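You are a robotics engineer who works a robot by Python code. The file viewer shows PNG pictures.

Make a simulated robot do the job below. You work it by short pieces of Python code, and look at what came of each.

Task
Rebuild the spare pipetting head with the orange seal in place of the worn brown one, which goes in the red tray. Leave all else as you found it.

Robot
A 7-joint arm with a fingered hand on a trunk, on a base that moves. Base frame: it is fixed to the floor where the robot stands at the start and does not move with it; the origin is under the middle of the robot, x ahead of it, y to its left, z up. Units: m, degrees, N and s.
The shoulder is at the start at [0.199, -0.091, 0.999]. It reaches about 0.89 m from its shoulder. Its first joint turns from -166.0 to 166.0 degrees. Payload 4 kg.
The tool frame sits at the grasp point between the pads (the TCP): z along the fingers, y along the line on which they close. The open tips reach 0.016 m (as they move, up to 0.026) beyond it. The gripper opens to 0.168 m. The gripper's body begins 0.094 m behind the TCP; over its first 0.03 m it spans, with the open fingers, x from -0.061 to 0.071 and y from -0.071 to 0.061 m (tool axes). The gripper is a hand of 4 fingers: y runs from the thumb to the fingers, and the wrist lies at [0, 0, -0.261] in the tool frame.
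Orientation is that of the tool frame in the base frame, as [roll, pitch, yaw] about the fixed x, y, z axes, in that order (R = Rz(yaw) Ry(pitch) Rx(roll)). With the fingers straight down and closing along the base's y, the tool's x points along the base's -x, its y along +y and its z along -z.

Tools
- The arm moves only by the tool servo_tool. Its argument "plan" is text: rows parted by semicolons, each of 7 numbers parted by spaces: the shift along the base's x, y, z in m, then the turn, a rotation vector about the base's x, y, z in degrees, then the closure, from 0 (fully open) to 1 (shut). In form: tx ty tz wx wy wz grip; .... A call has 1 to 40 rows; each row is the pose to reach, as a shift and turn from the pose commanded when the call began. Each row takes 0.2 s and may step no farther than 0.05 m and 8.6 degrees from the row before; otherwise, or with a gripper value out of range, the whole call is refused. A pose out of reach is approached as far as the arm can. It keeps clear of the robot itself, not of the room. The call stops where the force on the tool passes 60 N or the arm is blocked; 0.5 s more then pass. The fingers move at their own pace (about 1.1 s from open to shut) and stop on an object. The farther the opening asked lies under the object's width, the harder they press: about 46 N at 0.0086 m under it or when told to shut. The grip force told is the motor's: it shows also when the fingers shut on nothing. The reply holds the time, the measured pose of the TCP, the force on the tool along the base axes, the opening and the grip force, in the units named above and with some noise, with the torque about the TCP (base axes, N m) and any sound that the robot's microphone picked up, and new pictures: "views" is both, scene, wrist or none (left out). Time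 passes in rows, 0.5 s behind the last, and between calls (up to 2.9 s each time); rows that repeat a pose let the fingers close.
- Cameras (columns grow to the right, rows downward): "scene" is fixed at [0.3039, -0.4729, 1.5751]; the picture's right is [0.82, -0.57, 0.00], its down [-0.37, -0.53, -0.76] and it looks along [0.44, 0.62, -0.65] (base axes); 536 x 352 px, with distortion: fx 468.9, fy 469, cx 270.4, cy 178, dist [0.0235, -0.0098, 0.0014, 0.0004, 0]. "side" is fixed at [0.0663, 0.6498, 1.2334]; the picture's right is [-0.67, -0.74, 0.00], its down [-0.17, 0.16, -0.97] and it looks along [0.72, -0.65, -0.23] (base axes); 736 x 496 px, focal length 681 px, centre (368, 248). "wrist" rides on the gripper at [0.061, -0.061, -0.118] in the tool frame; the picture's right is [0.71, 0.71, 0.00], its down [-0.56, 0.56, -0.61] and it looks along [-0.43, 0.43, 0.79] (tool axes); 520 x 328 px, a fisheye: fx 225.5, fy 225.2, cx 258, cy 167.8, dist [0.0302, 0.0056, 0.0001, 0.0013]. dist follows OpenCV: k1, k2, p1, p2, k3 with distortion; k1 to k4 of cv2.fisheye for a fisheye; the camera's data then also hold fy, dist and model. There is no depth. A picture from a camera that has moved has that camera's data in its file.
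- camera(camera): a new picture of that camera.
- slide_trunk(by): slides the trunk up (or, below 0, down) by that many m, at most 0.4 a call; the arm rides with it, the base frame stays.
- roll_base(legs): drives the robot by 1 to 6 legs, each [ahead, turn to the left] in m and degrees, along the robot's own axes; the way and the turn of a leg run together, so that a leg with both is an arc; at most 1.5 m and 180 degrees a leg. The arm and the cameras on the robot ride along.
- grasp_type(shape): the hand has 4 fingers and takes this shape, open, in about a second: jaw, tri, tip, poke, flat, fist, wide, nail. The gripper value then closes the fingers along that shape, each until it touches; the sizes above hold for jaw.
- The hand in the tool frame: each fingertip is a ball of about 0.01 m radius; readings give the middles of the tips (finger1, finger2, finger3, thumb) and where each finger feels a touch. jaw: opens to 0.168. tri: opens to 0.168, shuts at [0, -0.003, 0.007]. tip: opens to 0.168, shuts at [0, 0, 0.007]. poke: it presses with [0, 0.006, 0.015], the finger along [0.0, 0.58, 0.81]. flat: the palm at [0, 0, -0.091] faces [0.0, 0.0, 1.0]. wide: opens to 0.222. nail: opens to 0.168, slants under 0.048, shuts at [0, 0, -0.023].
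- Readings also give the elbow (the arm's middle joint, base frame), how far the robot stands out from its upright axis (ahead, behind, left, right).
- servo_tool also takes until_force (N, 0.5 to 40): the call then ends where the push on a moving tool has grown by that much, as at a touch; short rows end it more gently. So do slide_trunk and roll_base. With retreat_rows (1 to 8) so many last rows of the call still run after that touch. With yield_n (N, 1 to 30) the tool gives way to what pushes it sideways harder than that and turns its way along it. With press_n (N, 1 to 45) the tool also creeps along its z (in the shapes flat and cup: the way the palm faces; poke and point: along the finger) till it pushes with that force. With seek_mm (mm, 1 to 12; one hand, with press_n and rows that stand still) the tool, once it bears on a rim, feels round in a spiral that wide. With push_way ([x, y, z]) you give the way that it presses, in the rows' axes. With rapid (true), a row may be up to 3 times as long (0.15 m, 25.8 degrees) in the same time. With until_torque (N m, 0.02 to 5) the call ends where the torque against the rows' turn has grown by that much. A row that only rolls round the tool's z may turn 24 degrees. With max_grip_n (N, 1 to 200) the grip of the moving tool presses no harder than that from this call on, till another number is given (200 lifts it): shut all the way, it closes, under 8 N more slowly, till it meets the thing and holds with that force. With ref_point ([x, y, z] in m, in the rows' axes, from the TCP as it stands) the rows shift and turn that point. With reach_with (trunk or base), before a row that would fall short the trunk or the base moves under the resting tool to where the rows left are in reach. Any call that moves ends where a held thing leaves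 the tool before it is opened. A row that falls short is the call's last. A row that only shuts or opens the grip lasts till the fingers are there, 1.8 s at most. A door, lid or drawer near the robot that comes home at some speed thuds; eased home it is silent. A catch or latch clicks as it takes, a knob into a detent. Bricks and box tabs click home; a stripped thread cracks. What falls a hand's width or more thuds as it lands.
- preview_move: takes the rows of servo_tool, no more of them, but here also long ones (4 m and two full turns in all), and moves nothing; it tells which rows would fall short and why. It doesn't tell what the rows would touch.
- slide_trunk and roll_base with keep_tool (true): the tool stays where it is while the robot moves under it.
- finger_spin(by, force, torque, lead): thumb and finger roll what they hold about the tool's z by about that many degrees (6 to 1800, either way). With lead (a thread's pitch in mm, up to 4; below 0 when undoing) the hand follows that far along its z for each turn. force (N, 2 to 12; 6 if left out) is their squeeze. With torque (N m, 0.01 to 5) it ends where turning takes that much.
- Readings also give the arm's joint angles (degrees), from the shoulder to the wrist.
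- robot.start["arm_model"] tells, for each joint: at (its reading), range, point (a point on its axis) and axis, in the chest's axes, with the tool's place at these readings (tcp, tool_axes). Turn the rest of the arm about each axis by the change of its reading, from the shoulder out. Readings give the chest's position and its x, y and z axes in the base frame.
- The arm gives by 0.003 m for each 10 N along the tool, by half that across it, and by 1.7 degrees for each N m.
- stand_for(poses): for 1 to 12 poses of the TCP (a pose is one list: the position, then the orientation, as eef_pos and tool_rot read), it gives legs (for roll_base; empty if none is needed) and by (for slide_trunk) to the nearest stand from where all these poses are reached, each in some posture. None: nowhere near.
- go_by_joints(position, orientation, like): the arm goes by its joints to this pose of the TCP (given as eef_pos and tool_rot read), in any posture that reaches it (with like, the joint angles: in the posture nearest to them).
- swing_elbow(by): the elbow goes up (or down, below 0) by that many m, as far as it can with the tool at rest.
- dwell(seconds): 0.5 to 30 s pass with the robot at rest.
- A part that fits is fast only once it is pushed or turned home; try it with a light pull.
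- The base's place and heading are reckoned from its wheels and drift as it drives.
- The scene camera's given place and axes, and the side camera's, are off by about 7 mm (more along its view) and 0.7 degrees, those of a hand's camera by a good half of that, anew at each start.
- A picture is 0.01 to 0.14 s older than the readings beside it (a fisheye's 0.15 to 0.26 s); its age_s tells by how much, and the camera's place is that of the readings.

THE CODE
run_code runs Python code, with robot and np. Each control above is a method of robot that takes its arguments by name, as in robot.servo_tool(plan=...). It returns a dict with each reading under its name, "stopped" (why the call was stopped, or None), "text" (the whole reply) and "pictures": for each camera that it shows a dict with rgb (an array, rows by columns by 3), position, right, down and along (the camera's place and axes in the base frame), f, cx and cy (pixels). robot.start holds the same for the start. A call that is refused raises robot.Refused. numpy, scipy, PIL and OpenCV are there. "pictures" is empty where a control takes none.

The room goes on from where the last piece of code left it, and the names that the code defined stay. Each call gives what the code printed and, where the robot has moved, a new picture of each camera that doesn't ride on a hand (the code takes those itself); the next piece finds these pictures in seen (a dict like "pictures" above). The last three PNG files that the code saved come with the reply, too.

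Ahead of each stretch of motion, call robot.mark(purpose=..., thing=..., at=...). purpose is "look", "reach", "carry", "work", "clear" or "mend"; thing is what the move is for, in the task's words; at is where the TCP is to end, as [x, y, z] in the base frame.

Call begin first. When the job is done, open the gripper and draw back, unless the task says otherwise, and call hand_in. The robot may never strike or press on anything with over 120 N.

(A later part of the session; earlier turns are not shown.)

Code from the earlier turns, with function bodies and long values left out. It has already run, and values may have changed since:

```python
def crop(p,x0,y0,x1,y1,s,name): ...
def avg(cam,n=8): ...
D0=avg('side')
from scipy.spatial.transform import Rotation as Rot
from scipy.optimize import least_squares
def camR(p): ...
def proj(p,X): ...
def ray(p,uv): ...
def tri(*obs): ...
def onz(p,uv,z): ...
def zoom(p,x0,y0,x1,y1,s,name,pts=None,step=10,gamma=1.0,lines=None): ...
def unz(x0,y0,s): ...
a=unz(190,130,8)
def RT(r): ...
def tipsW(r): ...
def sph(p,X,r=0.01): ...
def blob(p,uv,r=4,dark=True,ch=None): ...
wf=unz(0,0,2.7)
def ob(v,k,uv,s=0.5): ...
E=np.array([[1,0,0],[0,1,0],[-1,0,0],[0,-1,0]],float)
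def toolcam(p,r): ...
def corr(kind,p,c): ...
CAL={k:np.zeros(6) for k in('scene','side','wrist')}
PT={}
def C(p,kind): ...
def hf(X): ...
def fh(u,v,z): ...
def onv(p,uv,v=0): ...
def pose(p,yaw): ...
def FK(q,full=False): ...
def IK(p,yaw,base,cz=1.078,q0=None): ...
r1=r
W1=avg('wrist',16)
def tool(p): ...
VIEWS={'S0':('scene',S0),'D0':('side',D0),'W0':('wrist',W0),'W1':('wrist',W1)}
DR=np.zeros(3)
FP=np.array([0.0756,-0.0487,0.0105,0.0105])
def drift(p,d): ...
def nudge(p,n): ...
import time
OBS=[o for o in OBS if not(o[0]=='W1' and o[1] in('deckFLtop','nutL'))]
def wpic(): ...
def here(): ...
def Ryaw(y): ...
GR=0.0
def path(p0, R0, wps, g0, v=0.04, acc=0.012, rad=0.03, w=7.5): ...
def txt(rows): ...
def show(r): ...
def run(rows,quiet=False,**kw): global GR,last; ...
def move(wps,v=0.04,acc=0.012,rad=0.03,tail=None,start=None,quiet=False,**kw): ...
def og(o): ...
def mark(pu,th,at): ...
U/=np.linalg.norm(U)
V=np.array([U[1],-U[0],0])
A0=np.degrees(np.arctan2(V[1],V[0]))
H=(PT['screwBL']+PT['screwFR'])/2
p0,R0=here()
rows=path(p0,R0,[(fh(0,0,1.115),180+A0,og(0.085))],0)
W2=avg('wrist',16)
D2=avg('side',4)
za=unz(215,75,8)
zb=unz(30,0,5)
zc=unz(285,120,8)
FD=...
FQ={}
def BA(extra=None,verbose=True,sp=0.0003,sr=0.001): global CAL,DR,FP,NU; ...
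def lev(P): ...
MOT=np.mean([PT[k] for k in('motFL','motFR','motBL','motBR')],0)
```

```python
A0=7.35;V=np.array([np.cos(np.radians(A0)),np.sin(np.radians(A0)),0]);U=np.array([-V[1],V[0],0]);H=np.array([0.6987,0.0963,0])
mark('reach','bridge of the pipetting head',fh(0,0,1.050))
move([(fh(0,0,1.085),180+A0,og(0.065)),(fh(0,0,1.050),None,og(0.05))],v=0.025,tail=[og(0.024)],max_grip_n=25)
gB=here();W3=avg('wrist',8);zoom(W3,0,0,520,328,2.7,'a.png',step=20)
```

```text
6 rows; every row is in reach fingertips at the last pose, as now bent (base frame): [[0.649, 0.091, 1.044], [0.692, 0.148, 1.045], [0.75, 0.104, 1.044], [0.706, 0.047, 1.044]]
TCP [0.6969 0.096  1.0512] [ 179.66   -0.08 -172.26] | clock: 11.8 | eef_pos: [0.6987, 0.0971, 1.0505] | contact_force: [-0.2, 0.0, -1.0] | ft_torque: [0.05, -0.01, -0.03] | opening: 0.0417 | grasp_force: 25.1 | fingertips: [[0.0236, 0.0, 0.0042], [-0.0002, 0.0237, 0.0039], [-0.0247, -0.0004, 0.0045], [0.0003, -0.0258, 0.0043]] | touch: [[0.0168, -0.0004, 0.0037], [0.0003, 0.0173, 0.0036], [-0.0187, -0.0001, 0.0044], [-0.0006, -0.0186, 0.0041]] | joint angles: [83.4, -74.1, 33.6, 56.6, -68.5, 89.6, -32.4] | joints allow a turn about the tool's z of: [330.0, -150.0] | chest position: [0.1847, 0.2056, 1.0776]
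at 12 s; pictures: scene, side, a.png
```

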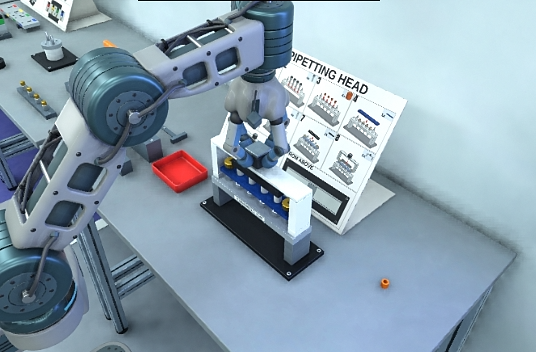

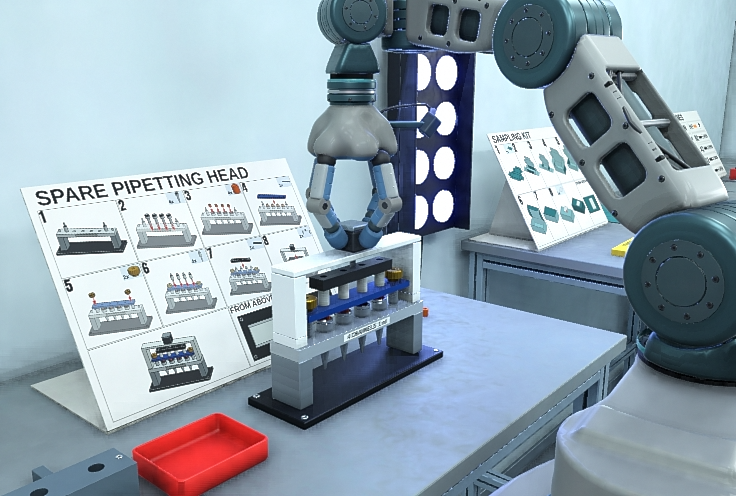

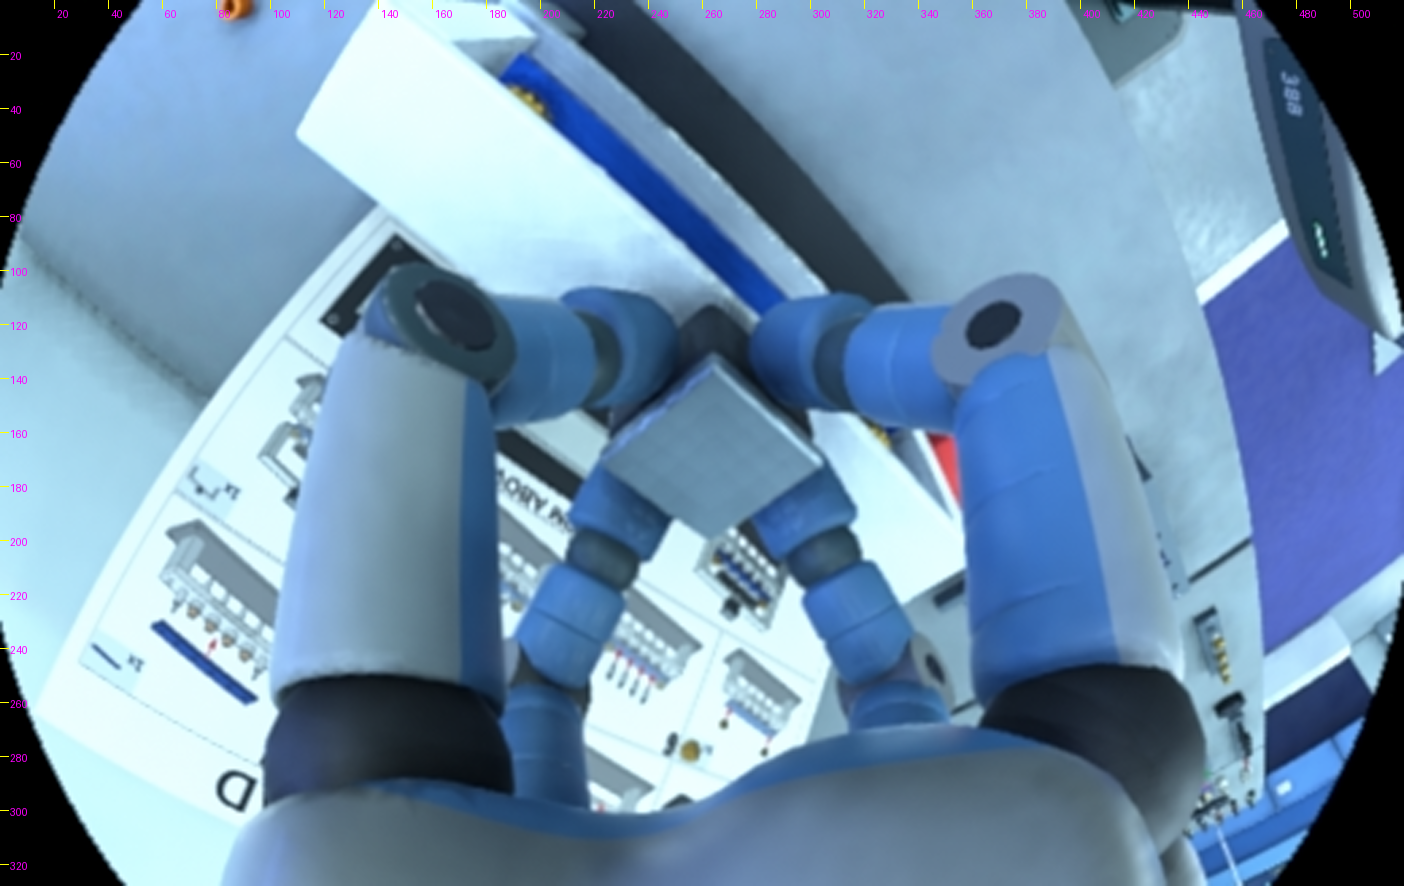

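```python
import re,ast
def cmdpose(r=None):
    r=last if r is None else r
    Xs=[]
    for k in range(10):
        s=k*0.0001
        t=robot.preview_move(plan='%.5f %.5f %.5f 0 0 0 %.4f'%(s,s,s,GR))['text']
        Xs.append(np.array(ast.literal_eval(re.search(r'\[\[.*\]\]',t).group(0)))-s)
    return np.mean(Xs,0)
X=cmdpose();print(X);T=np.array(last['fingertips']);print(X.mean(0)-Ryaw(180+A0)@T.mean(0))
print(last['tool_rot'],last['eef_pos'],Rot.from_matrix(gB[1]).as_euler('xyz',degrees=True))
def fkw(r):
    P_,R_=FK(np.array(r['joint angles']));A=np.array(r['chest axes']).T;return A@P_+r['chest position'],Rot.from_matrix(A@R_).as_euler('xyz',degrees=True)
print(fkw(last),fkw(r1),r1['eef_pos'],tool(W1)[0])
VIEWS['W3']=('wrist',W3)
zoom(W3,210,110,320,210,10,'a.png',pts=proj(C(W3,'wrist'),[PT[k] for k in('motFL','motFR','motBL','motBR')]))
zoom(W3,0,0,520,328,2.7,'b.png',pts=proj(C(W3,'wrist'),list(PT.values())),step=20)
```

```text
[[0.67525 0.09415 1.04735]
 [0.69595 0.12015 1.04745]
 [0.72385 0.10075 1.04735]
 [0.70255 0.07165 1.04735]]
[0.6990721  0.09726288 1.0516    ]
[179.7, 0.0, -172.3] [0.6987, 0.0971, 1.0505] [ 179.66164895   -0.07544512 -172.2589676 ]
(array([0.69793837, 0.09740544, 1.05052414]), array([ 179.61882524,    0.01096773, -172.37942523])) (array([0.49556515, 0.42721237, 1.11520253]), array([ 179.98195209,   -0.05537006, -173.87876509])) [0.4976, 0.4259, 1.1164] [0.49583327 0.42460014 1.1159044 ]
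at 12 s; pictures: scene, side, a.png, b.png
```

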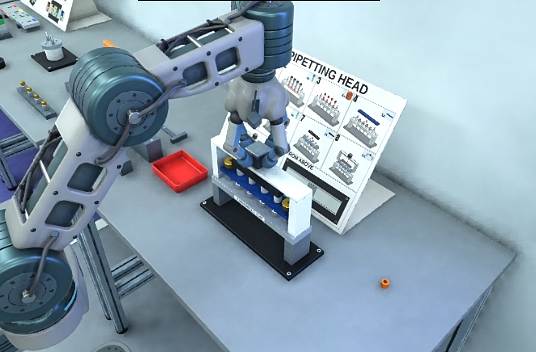

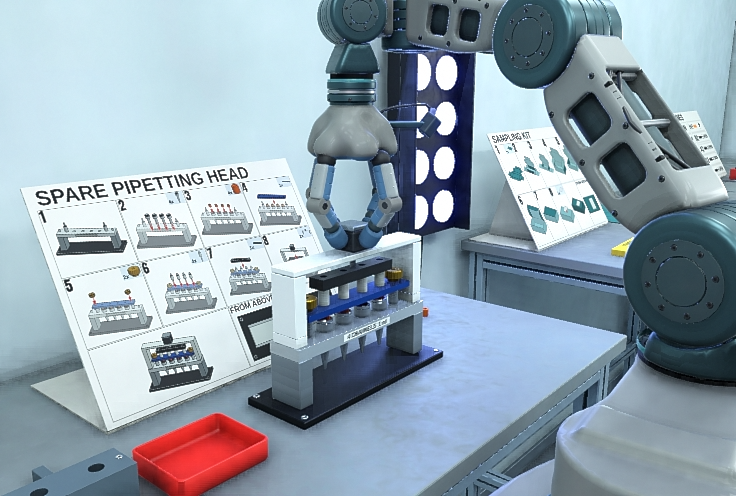

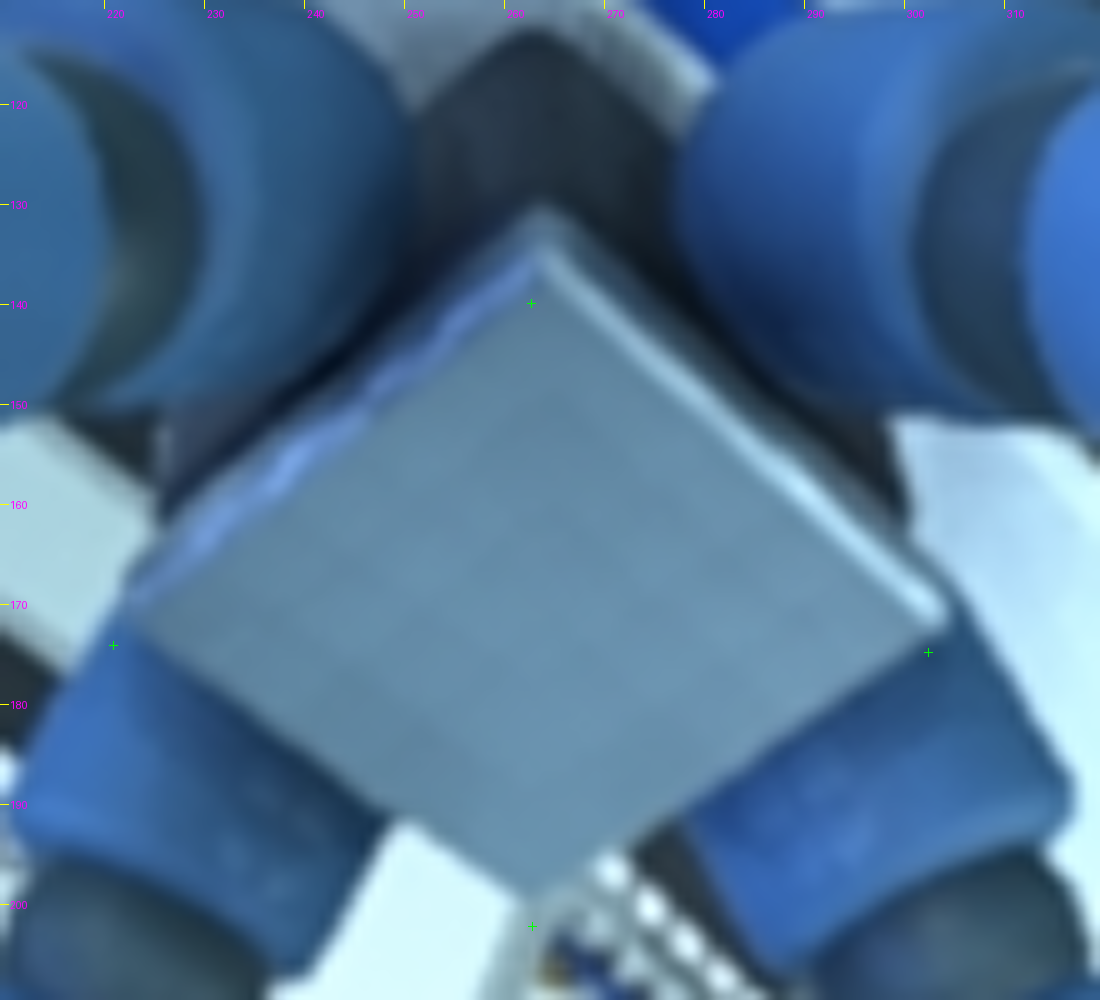

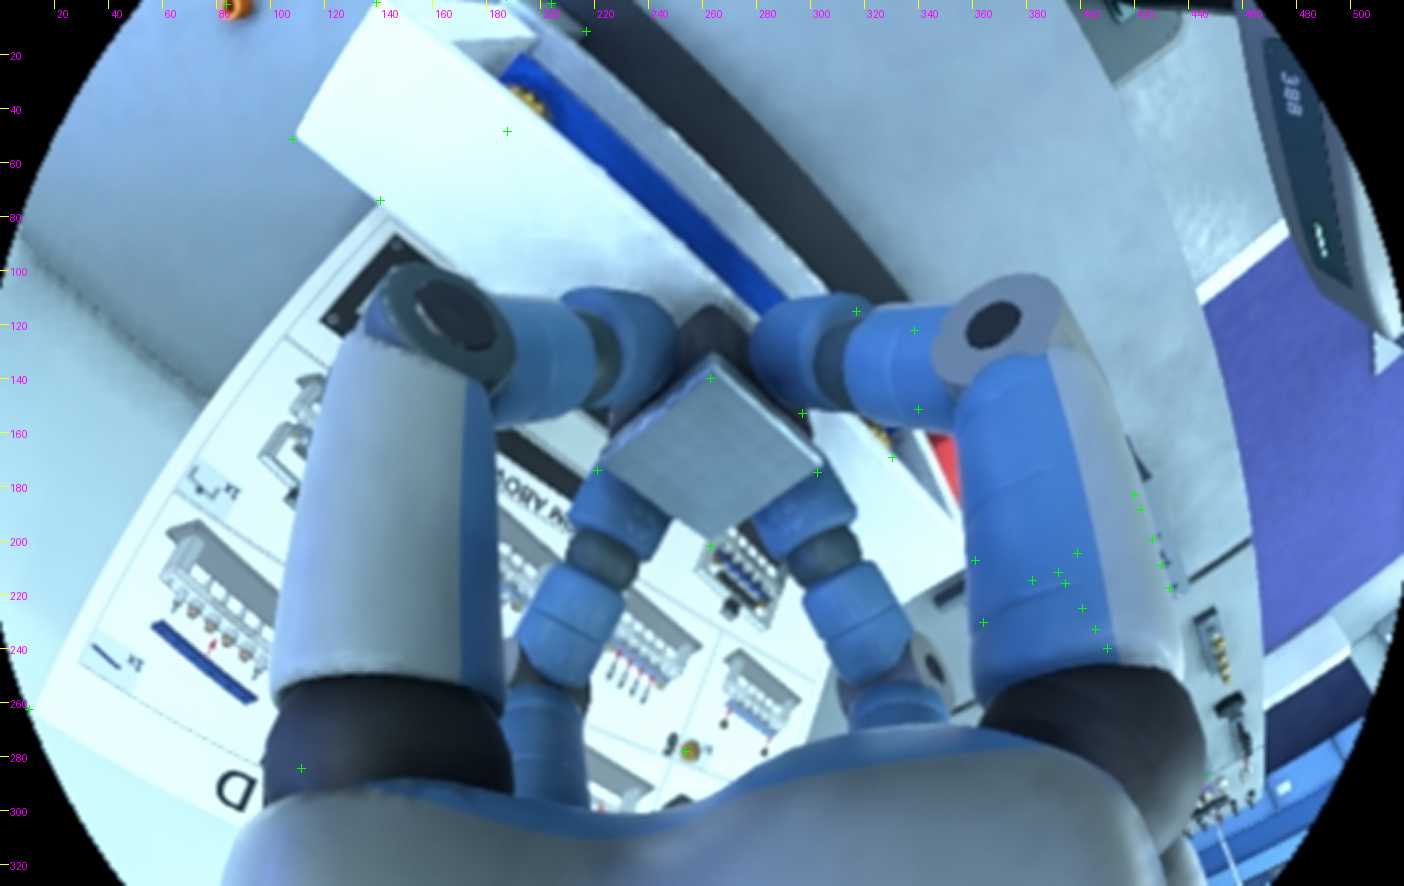

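```python
def pvt(row):
    t=robot.preview_move(plan=txt([row]))['text'];return np.array(ast.literal_eval(re.search(r'\[\[.*\]\]',t).group(0)))
def cmdpos(n=5):
    out=[]
    for k in range(n):
        s=(k+.5)/n*0.001-0.0005
        A=pvt([s,s,s,0,0,0,GR]).mean(0);B=pvt([s,s,s,0,0,180,GR]).mean(0);Cc=pvt([s,s,s,180,0,0,GR]).mean(0)
        out.append([(A[0]+B[0])/2-s,(A[1]+B[1])/2-s,(A[2]+Cc[2])/2-s])
    return np.mean(out,0)
t=time.time();CP=cmdpos();print(CP,time.time()-t)
CR=Ryaw(180+A0)
gB=dict(p=CP.copy(),R=CR.copy(),tips=np.array(last['fingertips']),W=W3)
def run(rows,quiet=False,**kw):
    global GR,last,CP,CR
    rows=np.array(rows,float);last=robot.servo_tool(plan=txt(rows),**kw);GR=float(rows[-1][6])
    if last['stopped'] or any(k in kw for k in('press_n','yield_n','until_force','until_torque')):
        CP=cmdpos()
        if last['stopped'] and np.abs(rows[:,3:6]).max()>1: CR=RT(last)
        else: CR=Rot.from_rotvec(np.radians(rows[-1][3:6])).as_matrix()@CR
    else:
        CP=CP+rows[-1][:3];CR=Rot.from_rotvec(np.radians(rows[-1][3:6])).as_matrix()@CR
    if not quiet: show(last)
    return last
def show(r):
    p,R=here()
    print('CMD',np.round(CP,4),'uvz',hf(CP),'cam',np.round(p,4),'|',' | '.join(l for l in r['text'].split('\n') if not l.startswith(('elbow','robot x','stands','chest axes','shape','trunk'))))
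def move(wps,v=0.04,acc=0.012,rad=0.03,tail=None,quiet=False,**kw):
    rows=path(CP,CR,wps,GR,v,acc,rad)
    if tail is not None: rows=np.vstack([rows]+[np.concatenate([rows[-1][:6],[g]]) for g in tail])
    pv=robot.preview_move(plan=txt(rows))['text']
    if 'every row is in reach' not in pv: print(pv);raise Exception('reach')
    return run(rows,quiet=quiet,**kw)
Z=np.array([0,0,1.])
mark('carry','bridge of the pipetting head',CP+Z*0.025)
move([(CP+Z*0.025,)],v=0.005,until_force=20)
D=avg('side',4);zoom(D,240,170,450,435,5,'a.png',gamma=0.8)
```

```text
[0.69905 0.0974  1.0514 ] 6.076156139373779
CMD [0.699  0.0974 1.0764] uvz [0.001  0.0005 1.0764] cam [0.6991 0.0964 1.0766] | clock: 13.4 | eef_pos: [0.6997, 0.098, 1.0764] | tool_rot: [179.7, -0.1, -172.3] | contact_force: [-0.2, -0.1, -3.4] | ft_torque: [0.05, 0.02, 0.04] | opening: 0.0415 | grasp_force: 24.8 | fingertips: [[0.0236, 0.0, 0.0042], [-0.0002, 0.0237, 0.0039], [-0.0247, -0.0004, 0.0045], [0.0003, -0.0258, 0.0043]] | touch: [[0.0172, -0.0008, 0.0038], [-0.0003, 0.0171, 0.004], [-0.0187, -0.0005, 0.0041], [0.0, -0.0187, 0.004]] | joint angles: [72.9, -62.4, 24.3, 66.0, -64.1, 89.7, -38.1] | joints allow a turn about the tool's z of: [330.0, -150.0] | chest position: [0.185, 0.2056, 1.0776] | heard: pop
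at 13 s; pictures: scene, side, a.png
```

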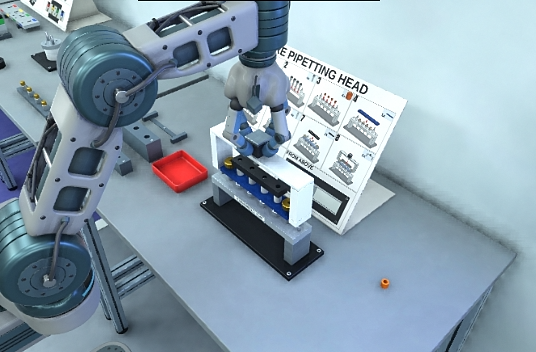

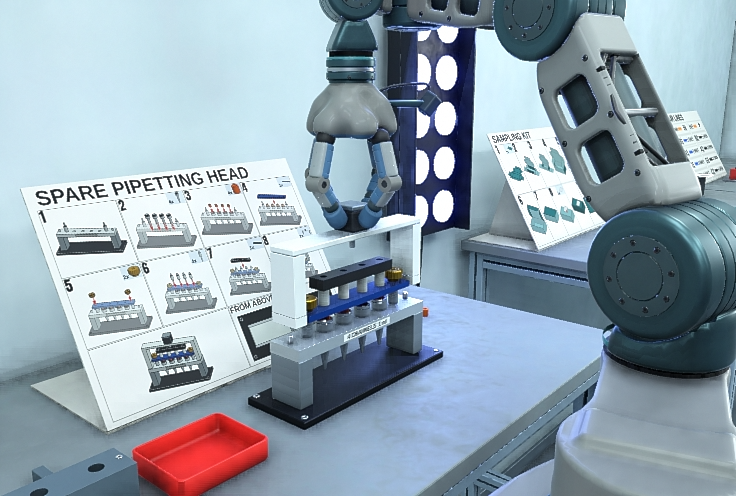

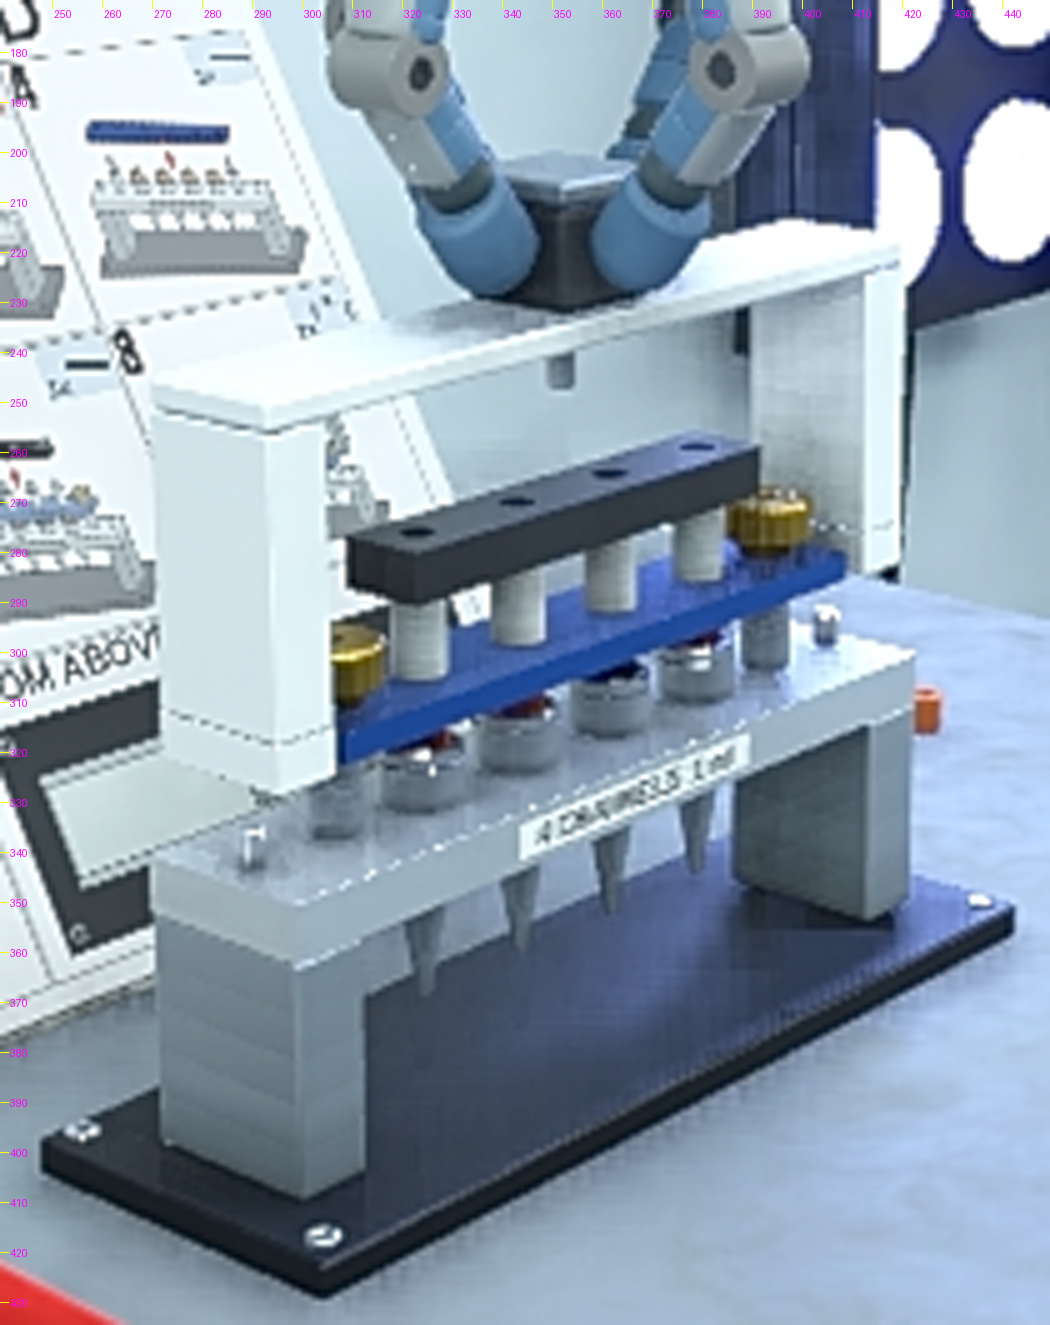

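```python
BP=fh(-0.22,-0.135,0.9664)
mark('carry','bridge of the pipetting head',BP)
g=gB['p']
move([(g+Z*0.088,None,None,0.025),(g+Z*0.088-0.12*U-0.11*V,),(BP+Z*0.07,),(BP+Z*0.007,None,None,0.025)],rad=0.035)
move([(BP-Z*0.006,)],v=0.002,until_force=4)
```

```text
CMD [ 0.593  -0.1392  0.9734] uvz [-0.22   -0.135   0.9734] cam [ 0.5918 -0.1415  0.9742] | clock: 18.4 | eef_pos: [0.5904, -0.139, 0.9723] | tool_rot: [179.9, 0.0, -172.2] | contact_force: [0.0, 0.4, -3.1] | ft_torque: [0.04, 0.02, -0.04] | opening: 0.0415 | grasp_force: 24.6 | fingertips: [[0.0236, 0.0, 0.0042], [-0.0002, 0.0237, 0.0039], [-0.0247, -0.0004, 0.0045], [0.0003, -0.0258, 0.0043]] | touch: [[0.0168, -0.0003, 0.0044], [0.0008, 0.0166, 0.0039], [-0.0186, 0.0002, 0.0043], [-0.0001, -0.0179, 0.0043]] | joint angles: [93.4, -58.7, 16.9, 97.5, -0.1, 65.5, -126.2] | joints allow a turn about the tool's z of: [310.0, -40.0] | chest position: [0.1848, 0.2055, 1.0785]
CMD [ 0.593  -0.1392  0.9658] uvz [-0.22   -0.135   0.9658] cam [ 0.5916 -0.1408  0.9658] | clock: 20.2 | eef_pos: [0.5919, -0.1397, 0.9653] | tool_rot: [179.9, 0.0, -172.2] | contact_force: [-0.6, -0.4, -1.9] | ft_torque: [0.01, 0.0, 0.03] | opening: 0.0415 | grasp_force: 24.7 | fingertips: [[0.0236, 0.0, 0.0042], [-0.0002, 0.0237, 0.0039], [-0.0247, -0.0004, 0.0045], [0.0003, -0.0258, 0.0043]] | touch: [[0.0168, 0.0006, 0.0044], [0.0001, 0.0166, 0.0032], [-0.0187, 0.0001, 0.0042], [-0.0004, -0.0193, 0.0039]] | joint angles: [93.3, -58.6, 17.5, 98.1, -0.2, 64.4, -126.2] | joints allow a turn about the tool's z of: [310.0, -40.0] | chest position: [0.1847, 0.2055, 1.0785] | stopped in row 6: the force on the tool changed by as much as was asked; the commanded pose now lies on the row's line, as far along as the tool got
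at 20 s; pictures: scene, side
```

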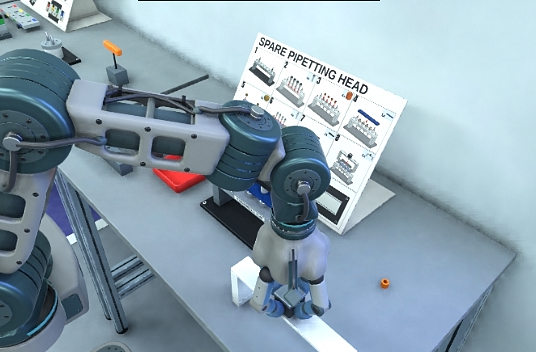

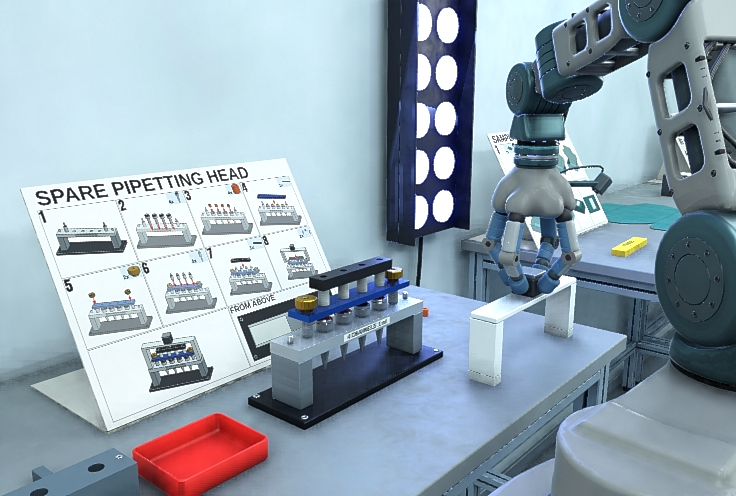

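```python
gB['park']=CP.copy();gB['Wpark']=avg('wrist',8)
mark('clear','bridge of the pipetting head',CP+Z*0.06)
run([[0,0,0,0,0,0,og(0.05)],[0,0,0.006,0,0,0,og(0.058)]],quiet=True);print(last['fingertips'])
mark('reach','black bar of the pipetting head',fh(0,0,1.06))
move([(gB['park']+Z*0.095,None,og(0.08)),(fh(0,0,1.06),None,0.0)],rad=0.05)
def wview(name,n=16):
    p=avg('wrist',n);P_,R_=tool(p);Pf=(P_+np.array(last['eef_pos'])+CP*1.0)/3
    p['position']=p['position']+(Pf-P_);p['tips']=np.array(last['fingertips']);p['cmd']=CP.copy();VIEWS[name]=('wrist',p);return p
W4=wview('W4');zoom(W4,0,0,520,328,2.7,'a.png',pts=proj(C(W4,'wrist'),list(PT.values())),step=20)
```

```text
[[0.0376, -0.0002, 0.0062], [0.0005, 0.0378, 0.0061], [-0.0373, 0.0003, 0.0068], [0.0, -0.0379, 0.0073]]
CMD [0.6987 0.0963 1.06  ] uvz [0.   0.   1.06] cam [0.6984 0.0944 1.0601] | clock: 24.8 | eef_pos: [0.699, 0.0957, 1.0596] | tool_rot: [-180.0, 0.0, -172.2] | contact_force: [-0.1, -0.6, -0.6] | ft_torque: [-0.01, 0.01, -0.01] | opening: 0.168 | grasp_force: 0.0 | fingertips: [[0.0938, -0.0003, 0.0068], [0.0001, 0.0928, 0.0071], [-0.0938, 0.0, 0.0069], [0.0001, -0.0941, 0.0071]] | joint angles: [67.7, -66.3, 11.4, 87.4, 0.2, 81.2, -93.2] | joints allow a turn about the tool's z of: [270.0, -150.0] | chest position: [0.1848, 0.2058, 1.0785]
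at 25 s; pictures: scene, side, a.png
```

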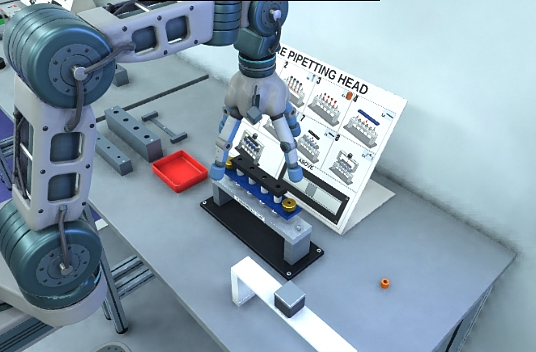

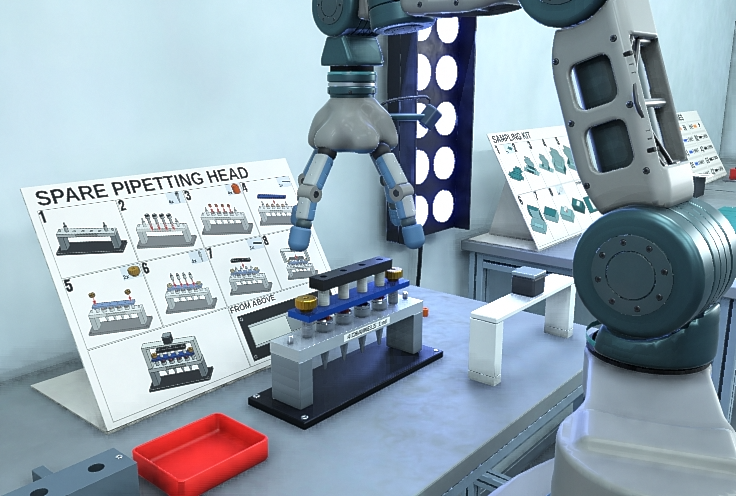

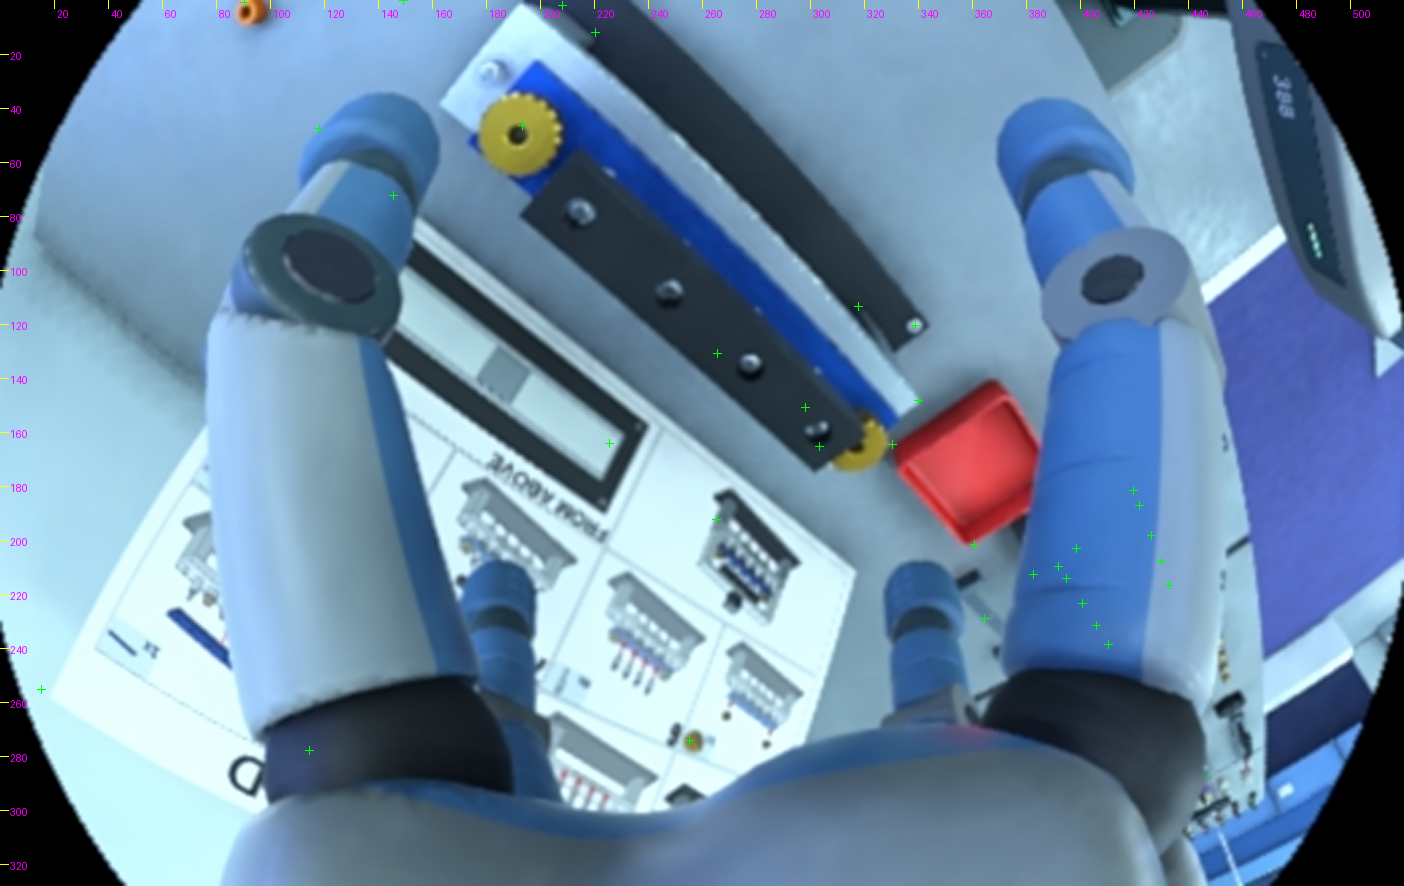

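```python
D4=avg('side',4);S4=avg('scene',4)
zoom(W4,150,0,350,185,6.5,'a.png',gamma=0.6)
zoom(D4,270,200,435,350,8,'b.png',gamma=0.7,pts=proj(C(D0,'side'),W4['tips']@tool(W4)[1].T+tool(W4)[0]))
zoom(S4,200,140,320,250,10,'c.png',gamma=0.7)
```

```text
at 25 s; pictures: a.png, b.png, c.png
```

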